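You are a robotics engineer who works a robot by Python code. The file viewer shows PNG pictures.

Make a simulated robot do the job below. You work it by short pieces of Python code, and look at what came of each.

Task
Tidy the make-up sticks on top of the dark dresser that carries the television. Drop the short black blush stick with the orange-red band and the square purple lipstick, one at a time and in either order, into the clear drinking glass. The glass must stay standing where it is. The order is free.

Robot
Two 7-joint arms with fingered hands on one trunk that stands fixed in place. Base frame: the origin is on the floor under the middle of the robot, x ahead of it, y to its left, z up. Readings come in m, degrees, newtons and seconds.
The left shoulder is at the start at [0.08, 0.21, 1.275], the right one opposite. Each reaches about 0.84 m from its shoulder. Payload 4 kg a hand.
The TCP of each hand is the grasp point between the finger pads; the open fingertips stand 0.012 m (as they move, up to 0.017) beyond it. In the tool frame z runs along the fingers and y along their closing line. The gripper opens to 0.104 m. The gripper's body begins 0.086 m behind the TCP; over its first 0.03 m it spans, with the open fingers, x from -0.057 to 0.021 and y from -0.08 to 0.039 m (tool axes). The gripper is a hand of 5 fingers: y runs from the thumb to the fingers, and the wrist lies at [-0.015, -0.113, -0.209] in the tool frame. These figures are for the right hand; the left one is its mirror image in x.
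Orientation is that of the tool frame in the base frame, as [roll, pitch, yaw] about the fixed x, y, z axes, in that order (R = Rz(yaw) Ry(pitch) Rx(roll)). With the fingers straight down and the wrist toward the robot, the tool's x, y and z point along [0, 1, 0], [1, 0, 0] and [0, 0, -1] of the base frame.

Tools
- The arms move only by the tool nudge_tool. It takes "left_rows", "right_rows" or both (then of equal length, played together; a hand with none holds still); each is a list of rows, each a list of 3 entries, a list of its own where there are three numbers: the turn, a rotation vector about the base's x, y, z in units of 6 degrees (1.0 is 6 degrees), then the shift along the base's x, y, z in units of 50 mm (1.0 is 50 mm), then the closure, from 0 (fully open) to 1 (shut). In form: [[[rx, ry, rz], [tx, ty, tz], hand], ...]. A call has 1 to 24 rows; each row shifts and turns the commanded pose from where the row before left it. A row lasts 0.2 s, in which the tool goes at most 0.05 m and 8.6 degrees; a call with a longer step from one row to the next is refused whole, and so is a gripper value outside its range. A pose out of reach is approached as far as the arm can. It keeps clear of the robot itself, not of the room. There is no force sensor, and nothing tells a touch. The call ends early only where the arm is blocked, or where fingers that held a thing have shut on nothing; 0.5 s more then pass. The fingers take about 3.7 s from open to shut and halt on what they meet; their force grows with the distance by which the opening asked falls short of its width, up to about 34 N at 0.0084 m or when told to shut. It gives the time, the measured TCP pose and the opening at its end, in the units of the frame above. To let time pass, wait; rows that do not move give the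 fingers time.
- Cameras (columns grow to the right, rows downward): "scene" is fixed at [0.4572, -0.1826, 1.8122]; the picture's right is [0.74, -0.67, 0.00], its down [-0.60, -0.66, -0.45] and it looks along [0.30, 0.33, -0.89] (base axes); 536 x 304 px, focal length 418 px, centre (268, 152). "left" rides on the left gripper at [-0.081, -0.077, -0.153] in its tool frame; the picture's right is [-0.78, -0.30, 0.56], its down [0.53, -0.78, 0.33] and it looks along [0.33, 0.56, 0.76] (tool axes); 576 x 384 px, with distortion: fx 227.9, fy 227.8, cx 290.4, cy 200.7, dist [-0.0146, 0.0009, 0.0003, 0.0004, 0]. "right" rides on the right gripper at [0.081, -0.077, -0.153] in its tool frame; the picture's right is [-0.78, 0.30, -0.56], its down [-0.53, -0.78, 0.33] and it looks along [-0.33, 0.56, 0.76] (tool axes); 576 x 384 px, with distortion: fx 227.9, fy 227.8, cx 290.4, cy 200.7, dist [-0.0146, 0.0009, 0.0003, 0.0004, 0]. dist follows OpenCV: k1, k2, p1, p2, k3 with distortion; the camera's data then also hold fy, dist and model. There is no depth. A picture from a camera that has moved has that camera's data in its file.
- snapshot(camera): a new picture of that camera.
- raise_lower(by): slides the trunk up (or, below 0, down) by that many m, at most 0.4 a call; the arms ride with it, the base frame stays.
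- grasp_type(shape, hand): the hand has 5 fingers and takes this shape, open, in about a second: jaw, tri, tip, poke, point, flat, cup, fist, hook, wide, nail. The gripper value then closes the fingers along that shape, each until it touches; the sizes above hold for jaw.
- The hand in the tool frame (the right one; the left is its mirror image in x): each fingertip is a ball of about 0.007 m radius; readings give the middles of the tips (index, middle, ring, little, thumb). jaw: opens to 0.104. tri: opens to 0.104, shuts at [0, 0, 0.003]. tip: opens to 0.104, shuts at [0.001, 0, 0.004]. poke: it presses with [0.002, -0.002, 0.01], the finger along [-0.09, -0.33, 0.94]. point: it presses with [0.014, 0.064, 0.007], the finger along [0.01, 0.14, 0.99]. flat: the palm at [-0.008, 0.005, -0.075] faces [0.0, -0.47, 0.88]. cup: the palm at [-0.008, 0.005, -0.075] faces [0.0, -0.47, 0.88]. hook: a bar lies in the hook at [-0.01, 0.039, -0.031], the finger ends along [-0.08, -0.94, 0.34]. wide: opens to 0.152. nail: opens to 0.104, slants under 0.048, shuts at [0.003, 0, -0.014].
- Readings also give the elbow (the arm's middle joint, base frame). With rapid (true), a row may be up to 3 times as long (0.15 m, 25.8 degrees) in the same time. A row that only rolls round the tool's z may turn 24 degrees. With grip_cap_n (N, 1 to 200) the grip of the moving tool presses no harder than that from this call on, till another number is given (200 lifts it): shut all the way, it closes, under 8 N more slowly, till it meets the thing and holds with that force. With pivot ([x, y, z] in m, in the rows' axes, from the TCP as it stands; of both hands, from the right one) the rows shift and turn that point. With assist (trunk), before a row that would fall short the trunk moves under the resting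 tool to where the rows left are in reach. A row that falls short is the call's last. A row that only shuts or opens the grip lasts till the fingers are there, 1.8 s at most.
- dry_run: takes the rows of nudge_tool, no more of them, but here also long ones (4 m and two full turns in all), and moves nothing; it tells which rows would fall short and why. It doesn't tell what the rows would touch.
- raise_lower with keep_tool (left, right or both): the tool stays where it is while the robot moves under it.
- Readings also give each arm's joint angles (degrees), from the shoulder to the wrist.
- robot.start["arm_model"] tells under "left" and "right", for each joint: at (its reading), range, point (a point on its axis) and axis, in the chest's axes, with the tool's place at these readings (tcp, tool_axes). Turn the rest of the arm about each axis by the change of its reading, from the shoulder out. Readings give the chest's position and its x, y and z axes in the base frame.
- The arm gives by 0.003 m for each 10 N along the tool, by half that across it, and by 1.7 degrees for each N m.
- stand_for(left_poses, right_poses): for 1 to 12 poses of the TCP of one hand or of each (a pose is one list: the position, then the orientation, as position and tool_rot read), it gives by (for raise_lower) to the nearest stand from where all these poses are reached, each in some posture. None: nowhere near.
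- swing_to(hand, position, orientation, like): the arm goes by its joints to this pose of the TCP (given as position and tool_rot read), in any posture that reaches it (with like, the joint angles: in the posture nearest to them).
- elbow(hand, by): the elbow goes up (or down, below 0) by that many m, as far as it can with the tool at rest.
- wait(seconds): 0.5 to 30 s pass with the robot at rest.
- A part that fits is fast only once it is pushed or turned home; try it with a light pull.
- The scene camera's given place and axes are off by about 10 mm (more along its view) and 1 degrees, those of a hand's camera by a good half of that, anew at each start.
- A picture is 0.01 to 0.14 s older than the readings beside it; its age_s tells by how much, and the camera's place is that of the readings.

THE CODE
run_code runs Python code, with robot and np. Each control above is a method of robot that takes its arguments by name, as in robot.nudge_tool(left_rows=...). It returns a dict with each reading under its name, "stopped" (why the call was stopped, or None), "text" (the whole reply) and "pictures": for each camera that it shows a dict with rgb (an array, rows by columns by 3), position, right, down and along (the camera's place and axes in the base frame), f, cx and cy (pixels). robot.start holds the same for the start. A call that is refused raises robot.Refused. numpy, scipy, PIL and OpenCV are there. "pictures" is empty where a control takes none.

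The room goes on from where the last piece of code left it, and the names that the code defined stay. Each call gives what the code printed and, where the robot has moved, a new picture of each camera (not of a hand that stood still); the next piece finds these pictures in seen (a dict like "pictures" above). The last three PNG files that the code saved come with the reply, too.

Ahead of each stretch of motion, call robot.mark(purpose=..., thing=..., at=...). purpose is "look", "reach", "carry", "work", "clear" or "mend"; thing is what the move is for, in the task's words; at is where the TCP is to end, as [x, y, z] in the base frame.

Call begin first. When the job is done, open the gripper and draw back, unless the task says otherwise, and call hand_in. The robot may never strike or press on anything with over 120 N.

Request:
begin()

```text
The code runs in /workdir/runs/start0.
clock: 0.0
left_position: [0.5676, 0.2167, 1.3046]
left_tool_rot: [-179.9, 0.0, 90.0]
left_width: 0.1034
left_shape: jaw
left_fingertips: [[-0.0058, 0.0585, 0.0023], [0.0112, 0.0594, 0.0041], [0.028, 0.0594, -0.0004], [0.0437, 0.057, -0.0194], [0.0001, -0.0595, 0.0025]]
left_joint angles: [25.6, 90.3, -30.4, 77.8, 44.2, -115.6, 23.3]
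left_elbow: [0.3466, 0.3473, 1.2611]
right_position: [0.5736, -0.173, 1.1783]
right_tool_rot: [-180.0, 0.0, 90.0]
right_width: 0.1037
right_shape: jaw
right_fingertips: [[0.0064, 0.0576, 0.003], [-0.0107, 0.0596, 0.0033], [-0.0285, 0.0592, -0.0007], [-0.0425, 0.0577, -0.0194], [0.0006, -0.0586, 0.0019]]
right_joint angles: [17.3, 66.2, -28.3, 90.7, 25.0, -111.2, 22.1]
right_elbow: [0.3318, -0.2976, 1.1379]
trunk travel left (down, up): [-0.65, 0.19]
chest position: [0.0043, 0.0001, 1.2755]
chest axes: [[1.0, 0.0, -0.0033], [0.0, 1.0, -0.0002], [0.0033, 0.0002, 1.0]]
at 0 s; pictures: scene, right, left
```

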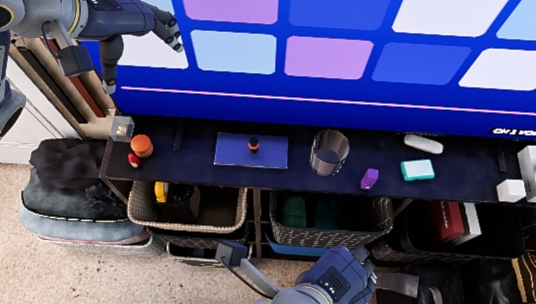

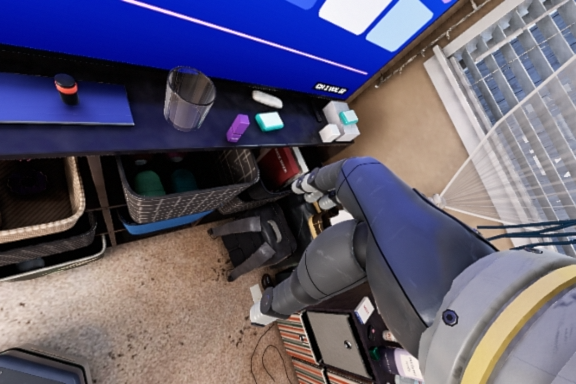

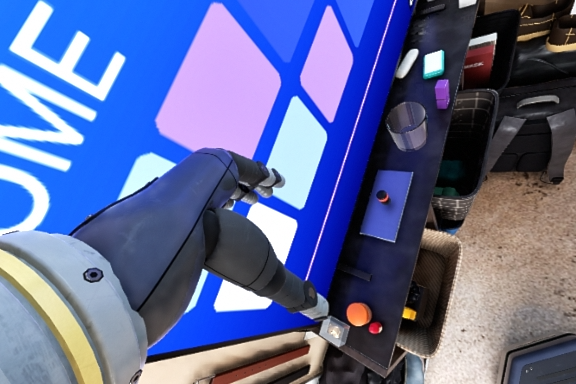

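```python
from PIL import Image
import cv2, json
S=robot.start
print(S.keys())
for k,p in S['pictures'].items():
    print(k,{a:(b if a!='rgb' else b.shape) for a,b in p.items()})
print(S['arm_model'])
def crop(p,box,sc,name):
    im=Image.fromarray(p['rgb']).crop(box)
    im=im.resize((im.width*sc,im.height*sc),Image.BICUBIC); im.save(name)
P0=S['pictures']
crop(P0['scene'],(200,110,460,210),5,'a.png')
crop(P0['right'],(30,50,300,160),5,'b.png')
crop(P0['left'],(340,40,480,250),5,'c.png')
```

```text
dict_keys(['stopped', 'text', 'clock', 'left_position', 'left_tool_rot', 'left_width', 'left_shape', 'left_fingertips', 'left_joint angles', 'left_elbow', 'right_position', 'right_tool_rot', 'right_width', 'right_shape', 'right_fingertips', 'right_joint angles', 'right_elbow', 'trunk travel left (down, up)', 'chest position', 'chest axes', 'pictures', 'arm_model'])
scene {'position': array([ 0.4572, -0.1826,  1.8122]), 'right': array([ 0.7413, -0.6711,  0.    ]), 'down': array([-0.6002, -0.663 , -0.4475]), 'along': array([ 0.3003,  0.3317, -0.8943]), 'f': 417.6, 'cx': 268.0, 'cy': 152.0, 'age_s': 0.113, 'rgb': (304, 536, 3)}
right {'position': array([ 0.4973, -0.0932,  1.3302]), 'right': array([ 0.2959, -0.7759,  0.5571]), 'down': array([-0.7775, -0.5345, -0.3313]), 'along': array([ 0.5548, -0.3352, -0.7615]), 'f': 227.9, 'cx': 290.4, 'cy': 200.7, 'fy': 227.8, 'dist': array([-0.0146,  0.0009,  0.0003,  0.0004,  0.    ]), 'model': 'radial', 'age_s': 0.044, 'rgb': (384, 576, 3)}
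left {'position': array([0.4928, 0.1345, 1.4581]), 'right': array([-0.2968, -0.777 , -0.5552]), 'down': array([-0.7775,  0.5343, -0.3318]), 'along': array([ 0.5544,  0.333 , -0.7627]), 'f': 227.9, 'cx': 290.4, 'cy': 200.7, 'fy': 227.8, 'dist': array([-0.0146,  0.0009,  0.0003,  0.0004,  0.    ]), 'model': 'radial', 'age_s': 0.038, 'rgb': (384, 576, 3)}
{'left': {'at': [25.58, 90.3, -30.36, 77.82, 44.24, -115.61, 23.28], 'range': [[-107.0, 107.0], [-66.0, 124.0], [-147.0, 147.0], [2.0, 147.0], [-164.0, 164.0], [-115.0, 115.0], [-172.0, 172.0]], 'point': [[0.0756, 0.2097, 0.0704], [0.0758, 0.2097, 0.0004], [0.157, 0.2486, 0.0011], [0.3422, 0.3484, -0.0144], [0.3635, 0.3038, 0.0703], [0.4445, 0.231, 0.2428], [0.4869, 0.231, 0.1871]], 'axis': [[-0.0033, -0.0002, 1.0], [0.4317, -0.902, 0.0012], [-0.902, -0.4317, -0.0082], [0.3765, -0.7771, -0.5044], [-0.3969, 0.3567, -0.8457], [-0.3143, -0.9185, -0.2399], [-0.6062, -0.0003, 0.7953]], 'slides': [False, False, False, False, False, False, False], 'tcp': [0.5591, 0.2161, 0.0342], 'tool_axes': [[0.0, 1.0, 0.0003], [1.0, 0.0, 0.0055], [0.0055, 0.0003, -1.0]]}, 'right': {'at': [17.31, 66.2, -28.33, 90.65, 24.98, -111.22, 22.1], 'range': [[-107.0, 107.0], [-66.0, 124.0], [-147.0, 147.0], [2.0, 147.0], [-164.0, 164.0], [-115.0, 115.0], [-172.0, 172.0]], 'point': [[0.0756, -0.2103, 0.0703], [0.0758, -0.2103, 0.0003], [0.1545, -0.2347, -0.0358], [0.3287, -0.2988, -0.136], [0.356, -0.2598, -0.0503], [0.4514, -0.1884, 0.1153], [0.4938, -0.1884, 0.0596]], 'axis': [[0.0033, 0.0002, -1.0], [-0.2975, -0.9547, -0.0012], [0.8749, -0.2721, -0.4006], [-0.0805, -0.8974, 0.4337], [0.4676, 0.3503, 0.8116], [0.2988, -0.9267, 0.2278], [0.6063, 0.0, -0.7953]], 'slides': [False, False, False, False, False, False, False], 'tcp': [0.566, -0.1734, -0.0933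], 'tool_axes': [[0.0003, 1.0, 0.0003], [1.0, -0.0003, 0.0056], [0.0056, 0.0003, -1.0]]}}
at 0 s; pictures: a.png, b.png, c.png
```

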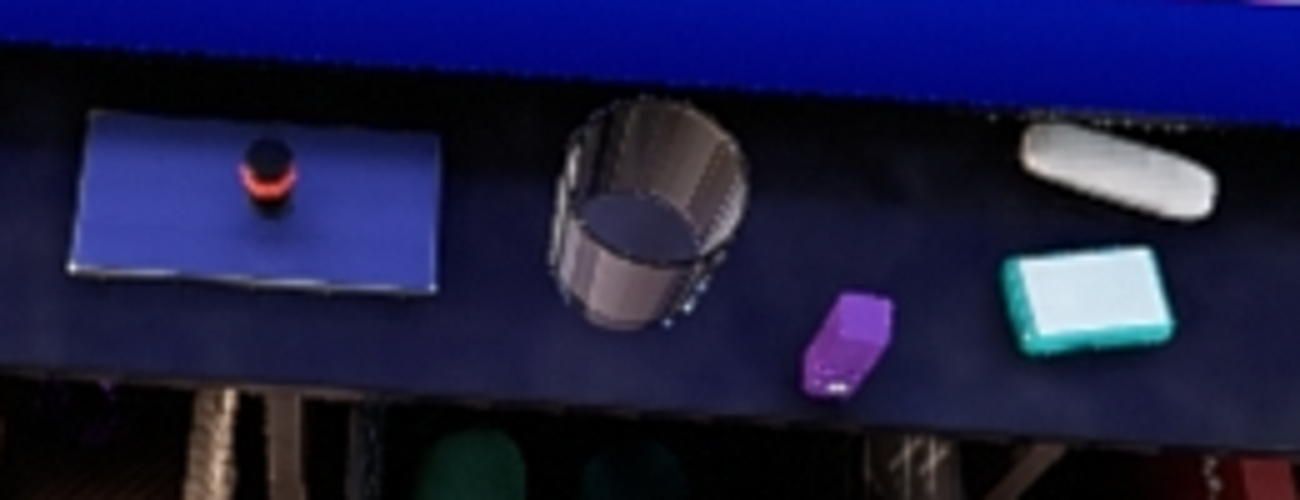

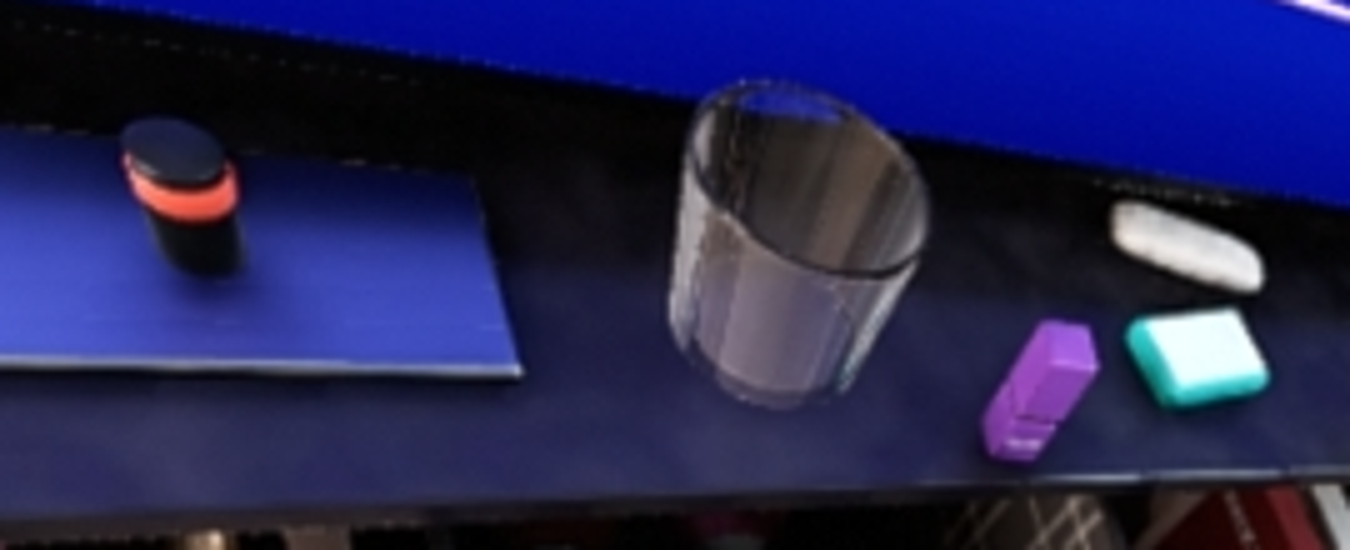

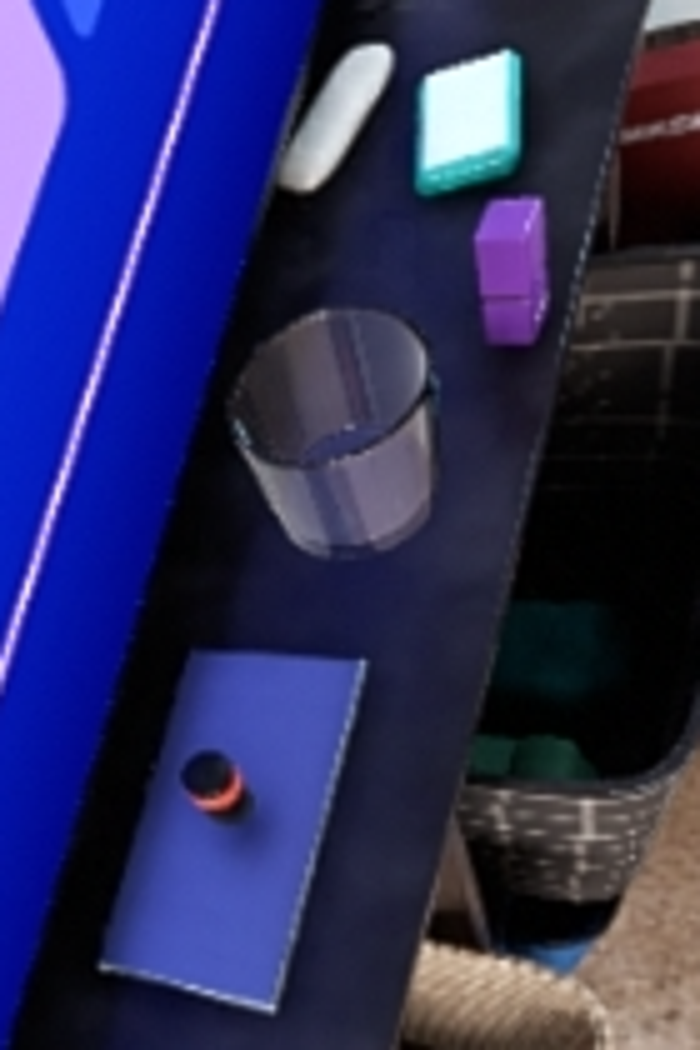

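```python
from scipy.spatial.transform import Rotation as Rot
def ray(p,u,v):
    if 'dist' in p:
        K=np.array([[p['f'],0,p['cx']],[0,p['fy'],p['cy']],[0,0,1]])
        x,y=cv2.undistortPoints(np.array([[[u,v]]],float),K,np.array(p['dist']))[0,0]
    else: x,y=(u-p['cx'])/p['f'],(v-p['cy'])/p['f']
    d=x*p['right']+y*p['down']+p['along']
    return np.array(p['position']),d/np.linalg.norm(d)
def proj(p,X):
    X=np.atleast_2d(X)-p['position']
    c=np.stack([X@p['right'],X@p['down'],X@p['along']],1)
    if 'dist' in p:
        K=np.array([[p['f'],0,p['cx']],[0,p['fy'],p['cy']],[0,0,1]])
        return cv2.projectPoints(c,np.zeros(3),np.zeros(3),K,np.array(p['dist']))[0][:,0]
    return np.stack([p['cx']+p['f']*c[:,0]/c[:,2],p['cy']+p['f']*c[:,1]/c[:,2]],1)
def tri(obs):
    A=np.zeros((3,3));b=np.zeros(3);rs=[ray(*o) for o in obs]
    for o,d in rs:
        M=np.eye(3)-np.outer(d,d);A+=M;b+=M@o
    X=np.linalg.solve(A,b)
    return X,[round(float(np.linalg.norm(np.cross(X-o,d))),4) for o,d in rs]
def onz(p,u,v,z):
    o,d=ray(p,u,v);return o+d*(z-o[2])/d[2]
np.set_printoptions(precision=4,suppress=True)
s=lambda u,v:(P0['scene'],200+u/5,110+v/5)
r=lambda u,v:(P0['right'],30+u/5,50+v/5)
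l=lambda u,v:(P0['left'],340+u/5,40+v/5)
F={'FR':[s(436,292),r(521,376),l(365,660)],'BR':[s(440,135),r(474,175),l(192,650)],
'FL':[s(70,272),l(274,1012)],'BL':[s(92,110),l(101,968)],
'blushtop':[s(269,158),r(174,150),l(207,773)],
'liptop':[s(866,316),r(1068,345),l(510,218)],
'glassrim':[s(657,180),r(807,178),l(331,388)],
'tealtop':[s(1093,292),r(1201,345),l(466,112)],
'white':[s(1119,170),r(1188,246),l(335,118)]}
for k,o in F.items():
    print(k,*tri(o), tri(o[1:])[0] if len(o)==3 else '')
```

```text
FR [0.7427 0.0627 0.9389] [0.0198, 0.0159, 0.0066] [0.7432 0.0555 0.925 ]
BR [0.8018 0.1209 0.934 ] [0.0209, 0.0131, 0.0092] [0.7989 0.1127 0.9267]
FL [0.6136 0.1661 1.0146] [0.0075, 0.0075] 
BL [0.6635 0.2153 1.0182] [0.0129, 0.0129] 
blushtop [0.7195 0.1477 0.9766] [0.0213, 0.0142, 0.0094] [0.7159 0.1392 0.9698]
liptop [ 0.851  -0.0802  1.0002] [0.0145, 0.0128, 0.0063] [ 0.8531 -0.0876  0.9907]
glassrim [0.8234 0.0182 1.0144] [0.0169, 0.0123, 0.0083] [0.8181 0.0117 1.0114]
tealtop [ 0.9643 -0.1318  0.9453] [0.0128, 0.0119, 0.0069] [ 0.9652 -0.1381  0.9385]
white [ 1.0299 -0.1003  0.9346] [0.0134, 0.011, 0.0069] [ 1.0305 -0.1064  0.9285]
at 0 s; pictures: none, as the robot has not moved
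```

```python
crop(P0['scene'],(0,0,536,304),3,'a.png')
crop(P0['right'],(0,0,576,384),3,'b.png')
crop(P0['left'],(0,0,576,384),3,'c.png')
```

```text
at 0 s; pictures: a.png, b.png, c.png
```

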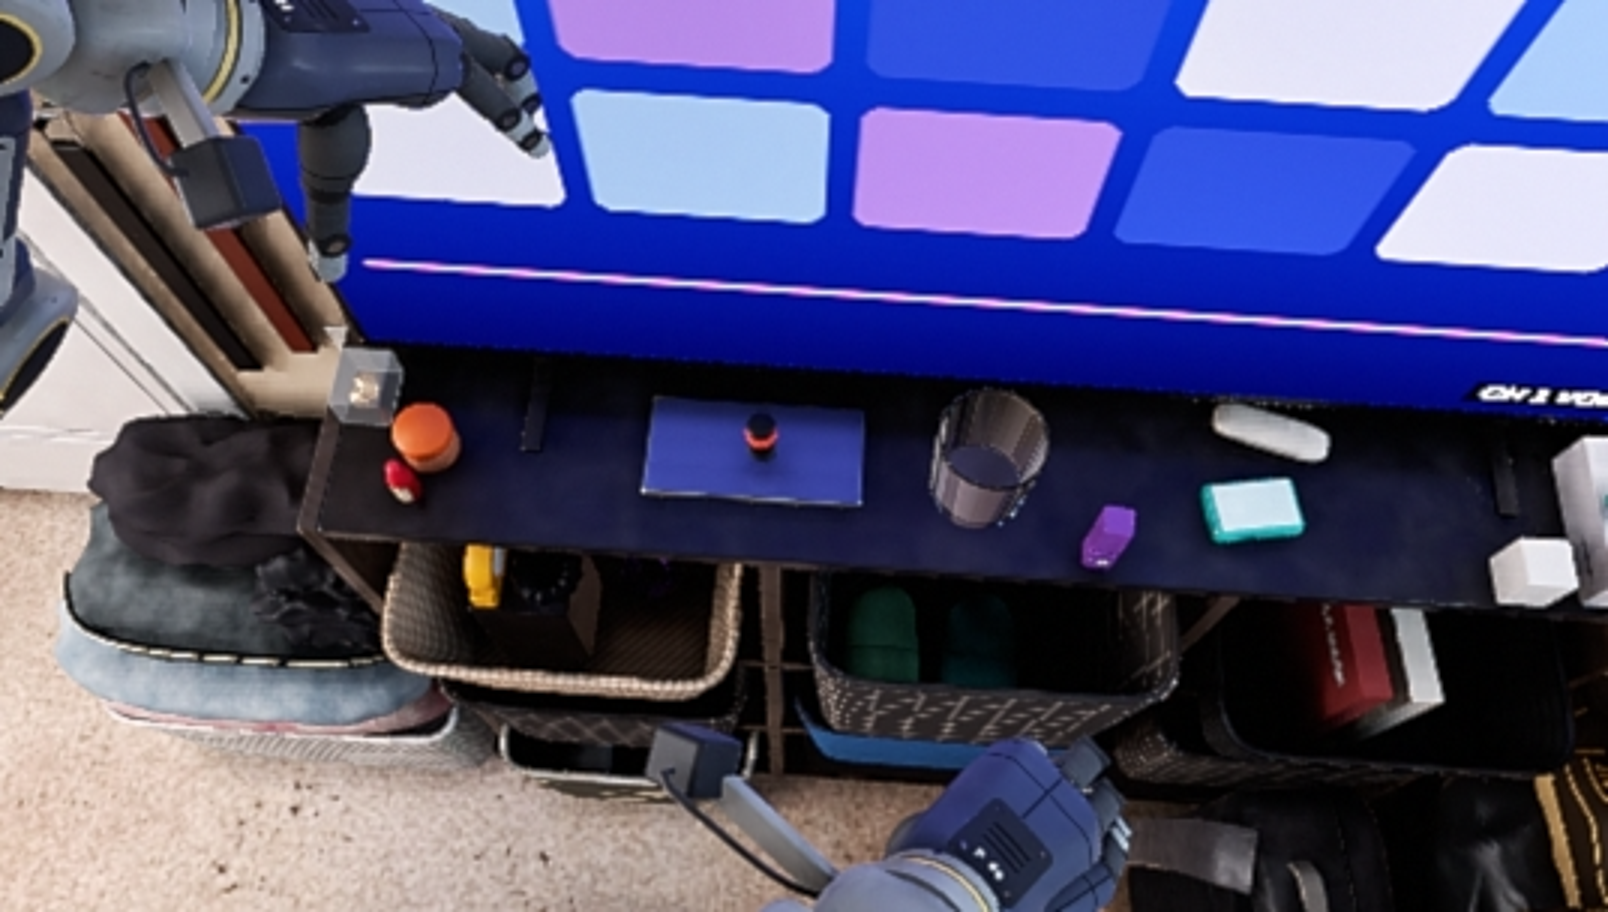

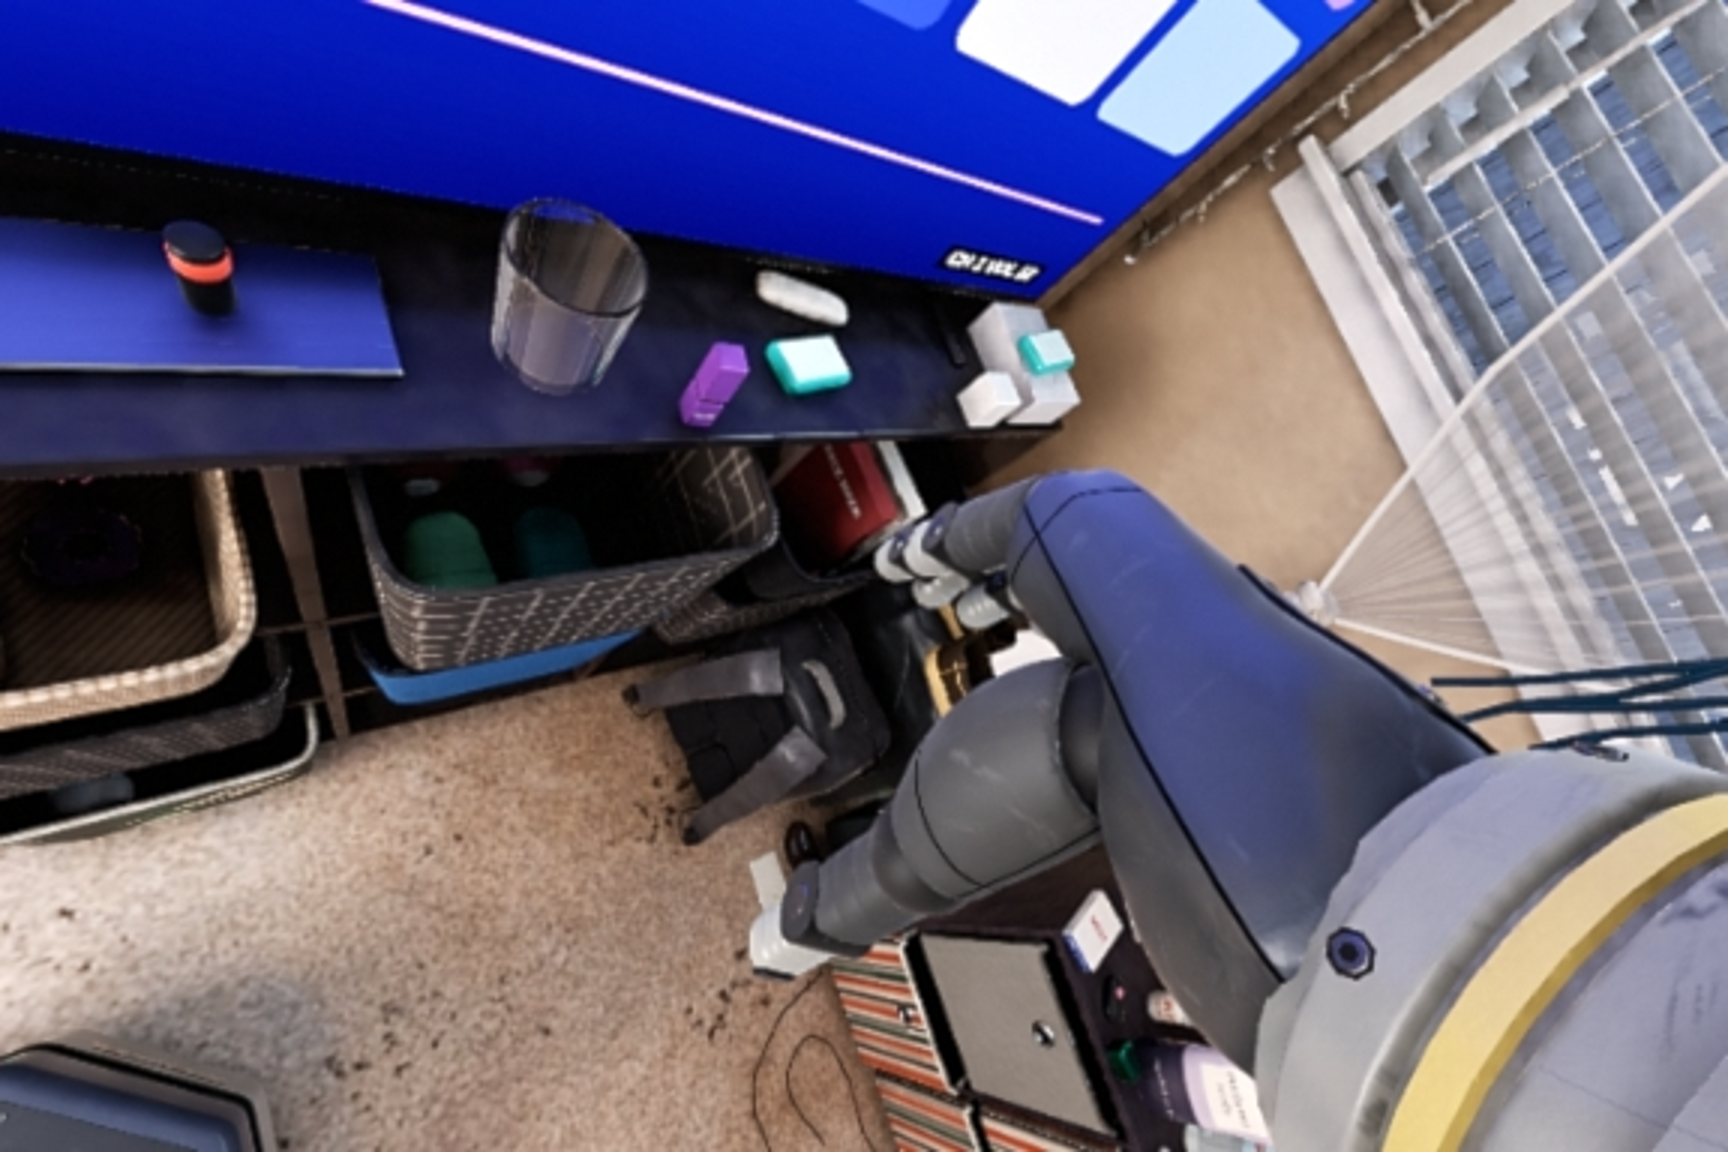

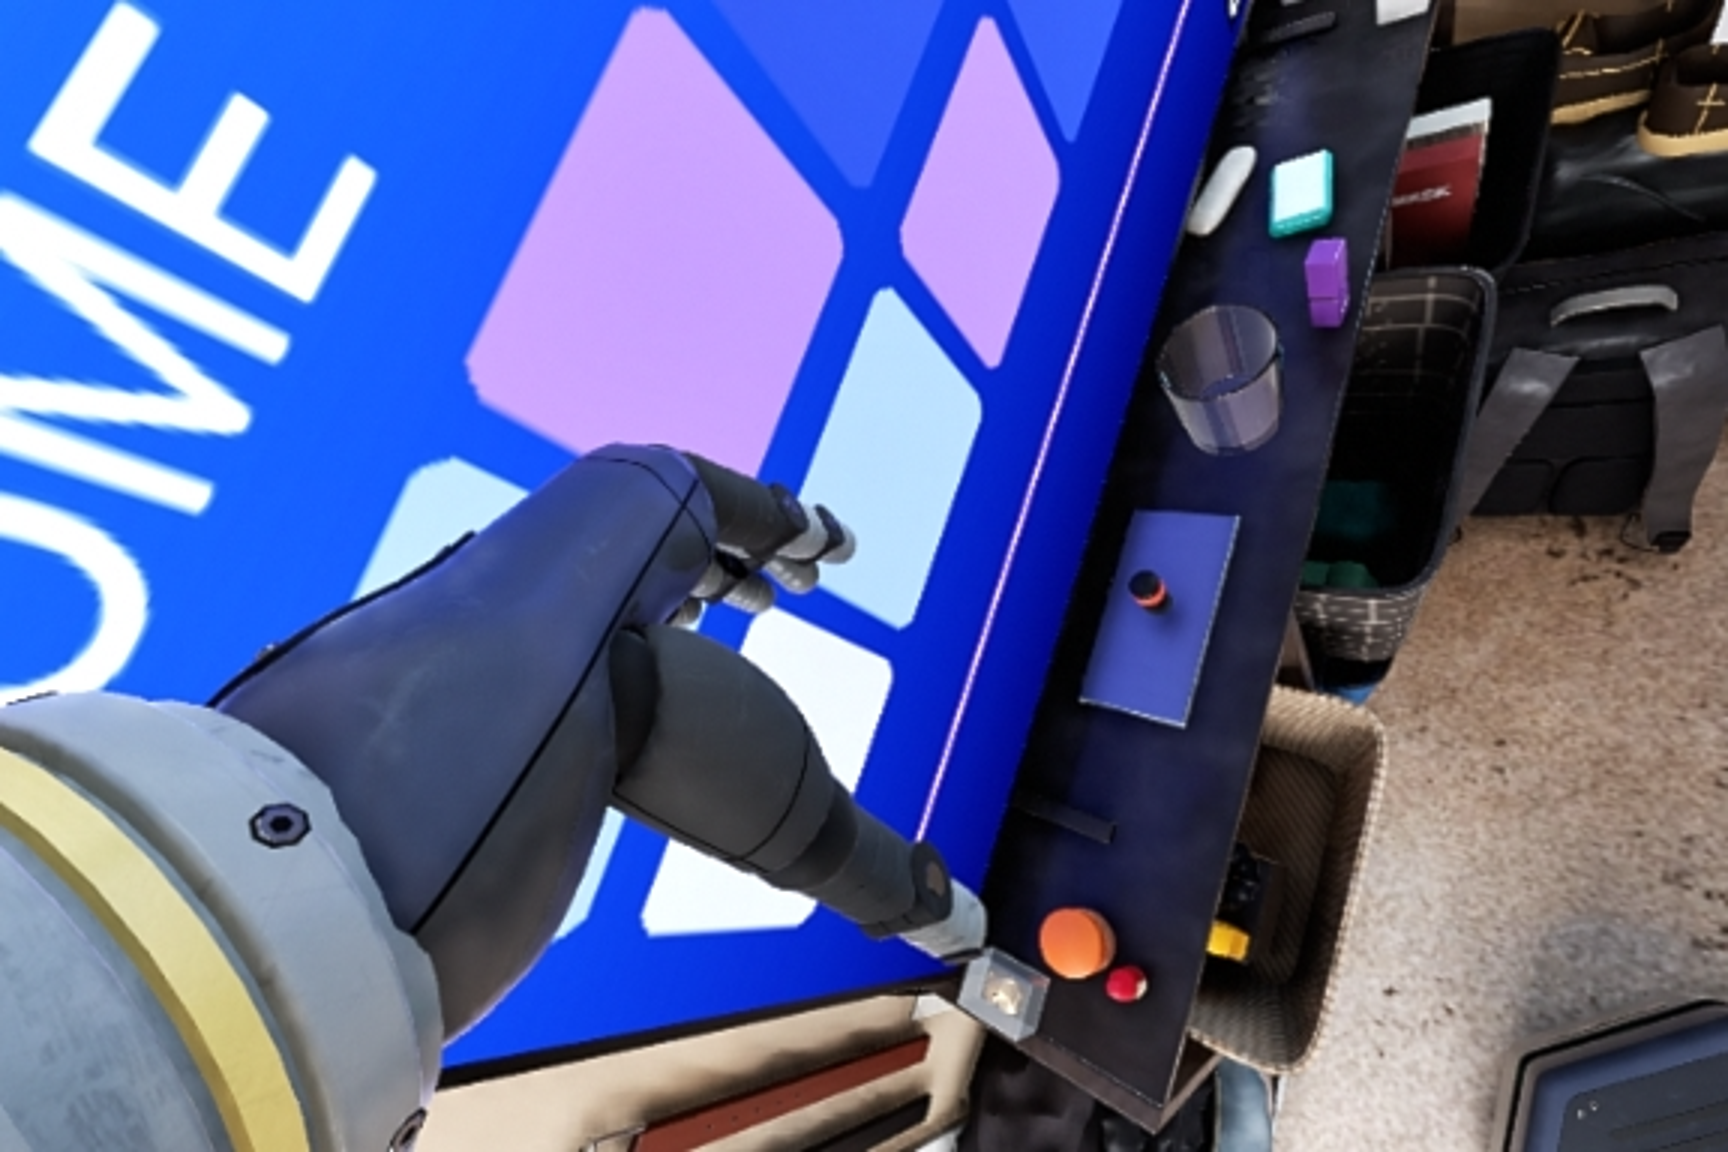

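```python
from PIL import ImageDraw
def Rof(rpy): return Rot.from_euler('xyz',rpy,degrees=True).as_matrix()
def tips(st,h): return np.array(st[h+'_position'])+np.array(st[h+'_fingertips'])@Rof(st[h+'_tool_rot']).T
def over(p,box,sc,name,pts=(),lines=(),rad=None,gain=1):
    a=np.clip(255*(p['rgb']/255.)**(1/gain),0,255).astype(np.uint8)
    im=Image.fromarray(a).crop(box)
    im=im.resize((im.width*sc,im.height*sc),Image.BICUBIC); d=ImageDraw.Draw(im)
    for X in pts:
        u,v=(proj(p,X)[0]-box[:2])*sc
        q=3 if rad is None else rad*p['f']/((X-p['position'])@p['along'])*sc
        d.ellipse([u-q,v-q,u+q,v+q],outline=(0,255,0))
    for L in lines:
        uv=(proj(p,np.array(L))-box[:2])*sc
        d.line([tuple(x) for x in uv],fill=(0,255,0))
    if name: im.save(name)
    return im
over(P0['scene'],(80,0,220,110),8,'a.png',tips(S,'left'),rad=.007)
over(P0['right'],(230,150,370,340),5,'b.png',tips(S,'right'),rad=.007)
over(P0['left'],(210,150,350,340),5,'c.png',tips(S,'left'),rad=.007)
print(proj(P0['scene'],tips(S,'right'))*3)
```

```text
[[1040.2185  795.5393]
 [1068.1277  818.8363]
 [1096.0843  845.4822]
 [1124.4303  863.7085]
 [ 880.5322  972.7056]]
at 0 s; pictures: a.png, b.png, c.png
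```

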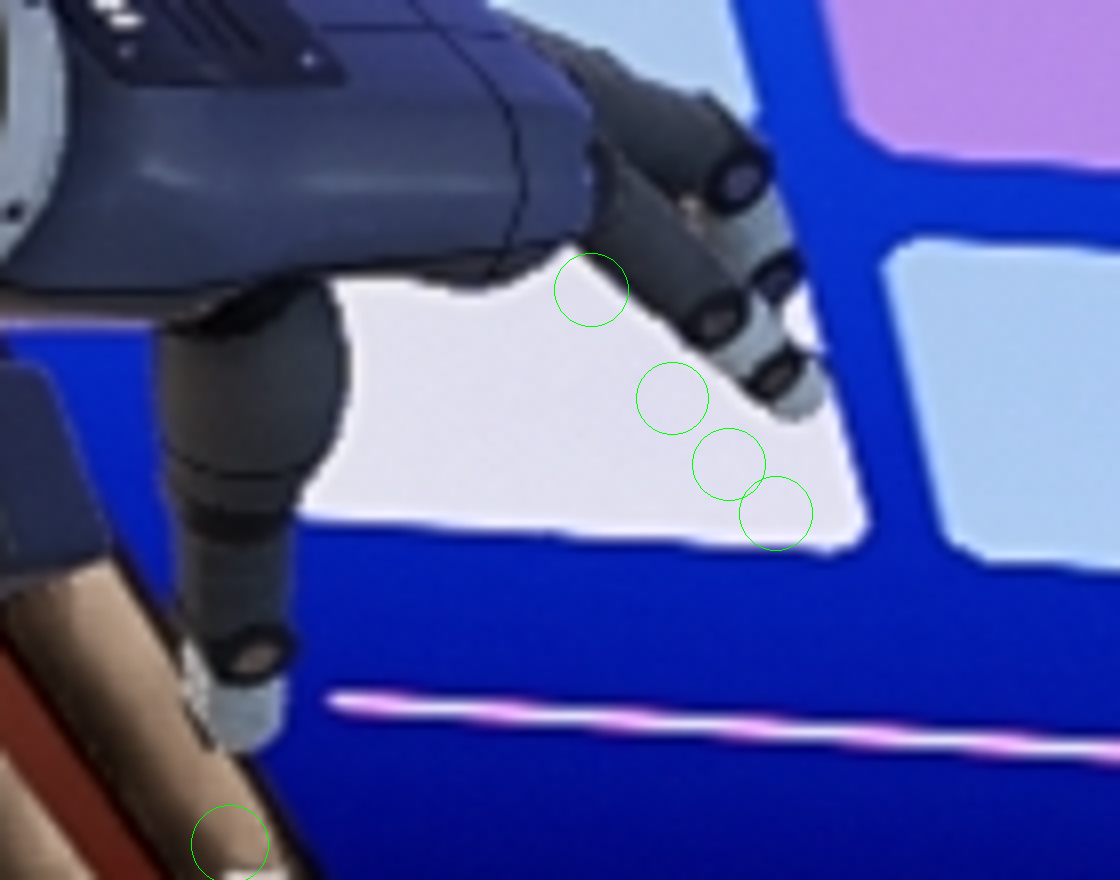

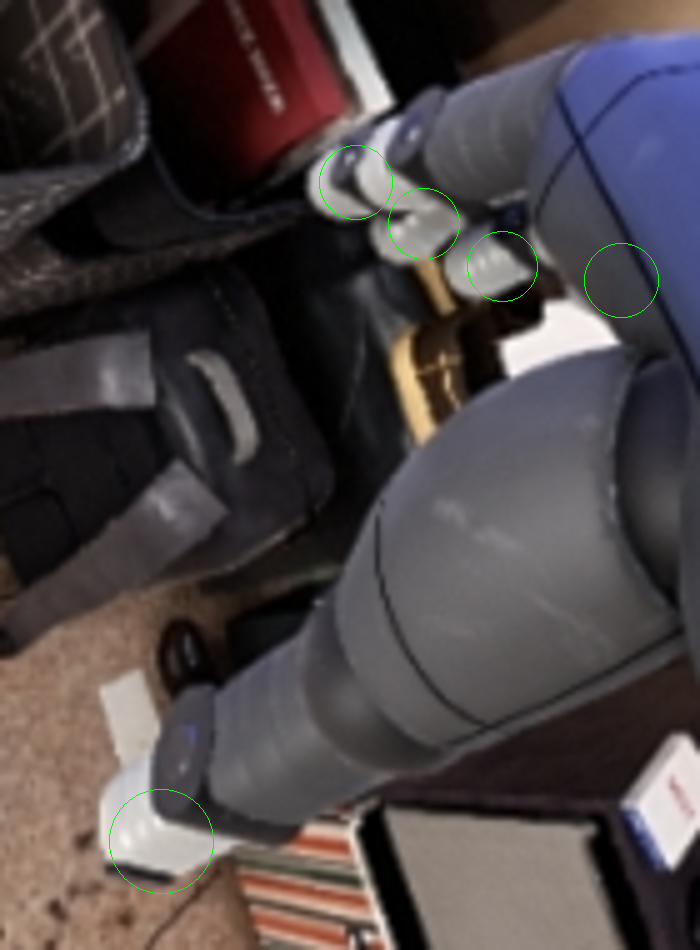

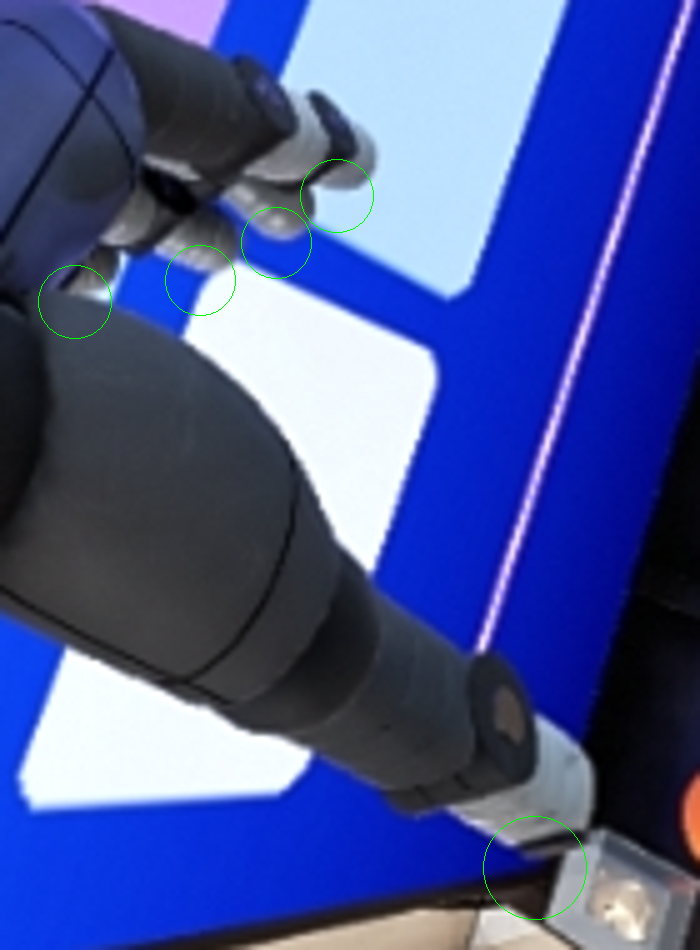

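```python
from scipy.ndimage import map_coordinates, gaussian_filter1d
from scipy.optimize import least_squares
def edgepts(p,a,b,ridge=False,w=2.5,n=6):
    a=np.array(a,float);b=np.array(b,float);t=(b-a)/np.linalg.norm(b-a);nn=np.array([-t[1],t[0]])
    img=p['rgb'].astype(float);out=[];ks=np.arange(-w,w+.01,.1)
    for f in np.linspace(.05,.95,n):
        c=a+(b-a)*f
        prof=0
        for o in (-1,0,1):
            Q=c+o*t+ks[:,None]*nn-.5
            prof=prof+np.stack([map_coordinates(img[...,i],[Q[:,1],Q[:,0]],order=1,mode='nearest') for i in range(3)],1)
        if ridge: g=prof[:,:2].sum(1);g=g-g.min()
        else: g=np.linalg.norm(gaussian_filter1d(prof,4,axis=0,order=1),axis=1)
        g=np.clip(g-.5*g.max(),0,None)
        out.append(c+nn*(g@ks)/g.sum())
    return np.array(out)
SEG={'scene':[('zp',380,264,1600,342),('zb',365,197,545,206),('zt',590,89,810,103),('zb',615,211,805,222),('L1',573,105,594,198),('R1',829,118,825,208),
('zt',880,108,1105,122),('zb',870,226,1065,238),('L2',860,122,853,212),('R2',1119,138,1087,226),
('zt',1175,127,1400,141),('zb',1130,243,1330,254),('L3',1154,138,1116,228),('R3',1411,155,1352,243),
('zt',1470,145,1600,153),('zb',1390,260,1585,271),('L4',1447,155,1379,246),
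('z2b',585,59,815,72),('L1',549,6,560,45),('R1',835,6,833,58),('z2b',1195,97,1430,110),('L3',1211,6,1177,82),('R3',1525,6,1455,98),('L4',1560,6,1492,100)],
'left':[('zp',1183,10,922,830),('zt',975,30,905,220),('R2',998,28,1055,160),('zb',1056,200,1003,355),('L2',908,262,982,360),
('zt',872,300,803,485),('R1',897,297,975,392),('zb',978,425,915,615),('L1',825,595,890,625),('R0',790,613,880,655),('zb',890,685,857,780),('L0',660,935,795,927),
('L3',1010,10,1065,135),('z2t',630,20,472,345),('R1',672,18,835,215),('z2b',840,265,762,465),('L1',490,408,570,450),('z2t',408,480,360,585),('R0',465,462,520,489)],
'right':[('zp',395,6,1095,219),('zb',965,53,1065,102),('L4',973,8,958,35),('R4',1085,97,1170,8),('zb',1105,122,1168,152),('L5',1103,105,1193,6),('R5',1188,148,1295,52),('zt',1265,6,1295,36)]}
VIEW={k:(k,P0[k]) for k in P0}
LOBS=[]
for k,L in SEG.items():
    for nm,*c in L:
        c=np.array(c)/3
        LOBS.append((k,nm,edgepts(P0[k],c[:2],c[2:],ridge=nm=='zp',n=10 if nm=='zp' else 4)))
POBS=[]
def ad(nm,view,u,v,box=(0,0),sc=3,sig=.6): POBS.append((nm,view,box[0]+u/sc,box[1]+v/sc,sig))
for nm,o in F.items():
    for p,u,v in o:
        k=[k for k in P0 if P0[k] is p][0]; POBS.append((nm,k,u,v,1.0 if nm in('white','glassrim') else .5))
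ad('orange','scene',421,430);ad('orange','left',1072,942)
ad('foot1','scene',531,450);ad('foot1','left',1113,832)
ad('foot2','scene',1509,514,sig=1);ad('foot2','left',1333,18,sig=1);ad('foot2','right',960,364,sig=1)
ad('cube','scene',1547,555,sig=1);ad('cube','right',1003,389,sig=1)
KOBS=[]
tl,tr=tips(S,'left'),tips(S,'right')
for i,(u,v) in {0:(343,185),1:(405,232),2:(480,265),4:(150,830)}.items(): KOBS.append(('right',tr[i],230+u/5,150+v/5,2))
for i,(u,v) in {0:(342,154),1:(280,205),2:(203,237),4:(545,805)}.items(): KOBS.append(('left',tl[i],210+u/5,150+v/5,2))
for i,(u,v) in {0:(792,388),4:(243,715)}.items(): KOBS.append(('scene',tl[i],80+u/8,v/8,1.2))
CAL={k:np.zeros(6) for k in P0}
def cor(k,p,c=None):
    c=CAL[k] if c is None else c
    M=np.stack([p['right'],p['down'],p['along']],1); q=dict(p)
    q['position']=p['position']+M@c[:3]; M=M@Rot.from_rotvec(c[3:]).as_matrix()
    q['right'],q['down'],q['along']=M.T; return q
TV=dict(a=-.8,d=.68,s0=.1,pitch=.2,w=.17,zp=1.07,zb=1.12,zt=1.22,z2b=1.25,z2t=1.35)
PT={}
SAMEZ=[['FR','BR','FL','BL'],['foot1','foot2']]
def ba(verbose=True):
    names=sorted({o[0] for o in POBS}); tk=list(TV); ck=list(CAL)
    for nm in names:
        if nm not in PT: PT[nm]=tri([(cor(*VIEW[o[1]]),o[2],o[3]) for o in POBS if o[0]==nm])[0]
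    x0=np.concatenate([CAL[k] for k in ck]+[[TV[k] for k in tk]]+[PT[n] for n in names])
    def un(x): return {k:x[6*i:6*i+6] for i,k in enumerate(ck)},dict(zip(tk,x[18:18+len(tk)])),dict(zip(names,x[18+len(tk):].reshape(-1,3)))
    cache=[np.array([[ray(VIEW[v][1],*q)[1]@VIEW[v][1][a] for a in('right','down','along')] for q in pts]) for v,nm,pts in LOBS]
    def res(x,parts=False):
        C,T,Pn=un(x);V={v:cor(k,p,C[k]) for v,(k,p) in VIEW.items()}
        r0=np.concatenate([C[k]/(np.array([.008,.008,.012,.013,.013,.013])*(1 if k=='scene' else .55)) for k in ck])
        e=np.array([np.cos(T['a']),np.sin(T['a']),0]);n=np.array([-e[1],e[0],0]);z=np.array([0,0,1.])
        r1=[]
        for (v,nm,pts),dc in zip(LOBS,cache):
            p=V[v]
            if nm[0]=='z':X=n*T['d']+z*T[nm];D=e
            else:X=n*T['d']+e*(T['s0']+int(nm[1])*T['pitch']+(nm[0]=='R')*T['w']);D=z
            N=np.cross(X-p['position'],D);N/=np.linalg.norm(N)
            r1.append(dc@np.array([p['right']@N,p['down']@N,p['along']@N])*p['f']/.4)
        r2=[(proj(V[v],Pn[nm])[0]-[u,w])/sg for nm,v,u,w,sg in POBS]
        r3=[(proj(V[v],X)[0]-[u,w])/sg for v,X,u,w,sg in KOBS]
        r4=[(Pn[a][2]-Pn[G[0]][2])/.001 for G in SAMEZ for a in G[1:]]
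        if parts:return r0,r1,r2,r3,r4
        return np.concatenate([r0]+r1+r2+r3+[r4])
    o=least_squares(res,x0,loss='soft_l1',f_scale=2,x_scale=.01)
    C,T,Pn=un(o.x);CAL.update(C);TV.update(T);PT.update(Pn)
    sd=un(np.sqrt(np.diag(np.linalg.inv(o.jac.T@o.jac))))
    r0,r1,r2,r3,r4=res(o.x,True)
    if verbose:
        print(CAL);print({k:round(v,4) for k,v in TV.items()})
        for nm in names:print(nm,PT[nm],sd[2][nm],[(ob[1],round(float(np.linalg.norm(q)*ob[4]),1)) for ob,q in zip(POBS,r2) if ob[0]==nm])
        print('lines rms',np.sqrt(np.mean(np.concatenate(r1)**2))*.4,'tips',np.array(r3).round(1).tolist())
ba()
```

```text
{'scene': array([-0.004 , -0.0029,  0.0007, -0.0356,  0.006 , -0.0212]), 'right': array([ 0.0032, -0.0025, -0.005 , -0.0083, -0.0039, -0.0031]), 'left': array([ 0.0001,  0.0069, -0.0037, -0.0058, -0.0051,  0.0135])}
{'a': np.float64(-0.7849), 'd': np.float64(0.6639), 's0': np.float64(0.13), 'pitch': np.float64(0.164), 'w': np.float64(0.1461), 'zp': np.float64(1.0658), 'zb': np.float64(1.1476), 'zt': np.float64(1.2603), 'z2b': np.float64(1.2854), 'z2t': np.float64(1.3978)}
BL [0.6786 0.239  0.9152] [0.0025 0.0023 0.006 ] [('scene', 0.8), ('left', 0.7)]
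BR [0.7994 0.1195 0.9155] [0.0035 0.0016 0.0059] [('scene', 0.5), ('right', 0.8), ('left', 0.6)]
FL [0.6205 0.1806 0.9152] [0.002  0.0017 0.0059] [('scene', 0.2), ('left', 0.2)]
FR [0.7415 0.061  0.9152] [0.0029 0.0013 0.0059] [('scene', 0.3), ('right', 0.7), ('left', 0.4)]
blushtop [0.7141 0.1464 0.9619] [0.0026 0.0016 0.0054] [('scene', 0.2), ('right', 0.1), ('left', 0.1)]
cube [ 1.0832 -0.3093  0.9534] [0.0088 0.0043 0.0086] [('scene', 0.8), ('right', 1.2)]
foot1 [0.5769 0.2644 0.9176] [0.0019 0.0027 0.0069] [('scene', 0.3), ('left', 0.3)]
foot2 [ 1.1174 -0.2732  0.9176] [0.0076 0.004  0.0068] [('scene', 0.3), ('left', 0.4), ('right', 0.2)]
glassrim [0.8192 0.0149 1.0032] [0.0044 0.0016 0.0059] [('scene', 0.9), ('right', 0.7), ('left', 0.6)]
liptop [ 0.8517 -0.0859  0.9836] [0.004  0.0018 0.0052] [('scene', 0.3), ('right', 0.2), ('left', 0.2)]
orange [0.5194 0.3162 0.9519] [0.0017 0.005  0.0109] [('scene', 0.3), ('left', 0.2)]
tealtop [ 0.9677 -0.1391  0.9266] [0.0053 0.0024 0.0061] [('scene', 0.4), ('right', 0.8), ('left', 0.2)]
white [ 1.0308 -0.1059  0.9188] [0.0071 0.0026 0.0075] [('scene', 0.4), ('right', 0.4), ('left', 0.1)]
lines rms 0.11010344452097601 tips [[-0.0, 0.2], [0.5, -0.5], [0.7, 0.5], [-0.4, -0.2], [0.1, 0.2], [0.3, -0.1], [0.6, 0.5], [-0.1, -1.0], [-0.6, -0.1], [-1.2, -0.3]]
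at 0 s; pictures: none, as the robot has not moved
```

```python
V={v:cor(*VIEW[v]) for v in VIEW}
es=np.array([np.cos(TV['a']),np.sin(TV['a']),0]);en=np.array([-es[1],es[0],0]);ez=np.array([0,0,1.])
B=np.stack([es,en,ez],1)
def ontv(p,u,v):
    o,d=ray(p,u,v);return (o+d*(TV['d']-o@en)/(d@en))@B
print('screen bottom',ontv(V['right'],10/3,131/3),ontv(V['right'],1030/3,299/3),'bezel',ontv(V['right'],30+400/5,50+78/5))
for k,u,v in [('scene',330,533),('scene',1480,603),('left',1430,20),('left',1172,1080),('right',10,465),('right',1050,425)]:
    print('front',onz(V[k],u/3,v/3,.91)@B)
for k in PT: print(k,PT[k]@B)
def circ(c,r,z): 
    t=np.linspace(0,2*np.pi,40);return np.stack([c[0]+r*np.cos(t),c[1]+r*np.sin(t),z+0*t],1)
def box(c,w,yaw,z0,z1):
    t=np.radians(yaw+45+90*np.arange(5));xy=np.array(c[:2])+w/2**.5*np.stack([np.cos(t),np.sin(t)],1)
    return [np.c_[xy,[z]*5] for z in(z0,z1)]+[np.array([[*q,z0],[*q,z1]]) for q in xy[:4]]
def model():
    return [circ(PT['blushtop'],.0115,PT['blushtop'][2]),circ(PT['blushtop'],.0115,PT['FR'][2]),circ(PT['glassrim'],.041,PT['glassrim'][2]),circ(PT['glassrim'],.033,.91)]+box(PT['liptop'],.022,-50,.91,PT['liptop'][2])
over(V['scene'],(235,120,395,200),9,'a.png',lines=model(),gain=1.5)
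over(V['right'],(45,55,265,155),7,'b.png',lines=model(),gain=1.5)
over(V['left'],(365,70,465,215),8,'c.png',lines=model(),gain=1.5)
```

```text
screen bottom [0.3452 0.6639 0.9553] [1.1044 0.6639 0.9518] bezel [0.4633 0.6639 0.9437]
front [0.0764 0.5178 0.91  ]
front [0.9537 0.5236 0.91  ]
front [0.9564 0.5217 0.91  ]
front [0.0857 0.5186 0.91  ]
front [0.3208 0.5191 0.91  ]
front [1.1084 0.5258 0.91  ]
BL [0.3112 0.6487 0.9152]
BR [0.4811 0.6495 0.9155]
FL [0.3113 0.5663 0.9152]
FR [0.4815 0.5672 0.9152]
blushtop [0.4017 0.6083 0.9619]
cube [0.9849 0.5468 0.9534]
foot1 [0.2212 0.5948 0.9176]
foot2 [0.9836 0.5964 0.9176]
glassrim [0.569  0.5895 1.0032]
liptop [0.6632 0.5412 0.9836]
orange [0.144  0.5908 0.9519]
tealtop [0.7829 0.5855 0.9266]
white [0.804  0.6536 0.9188]
at 0 s; pictures: a.png, b.png, c.png
```

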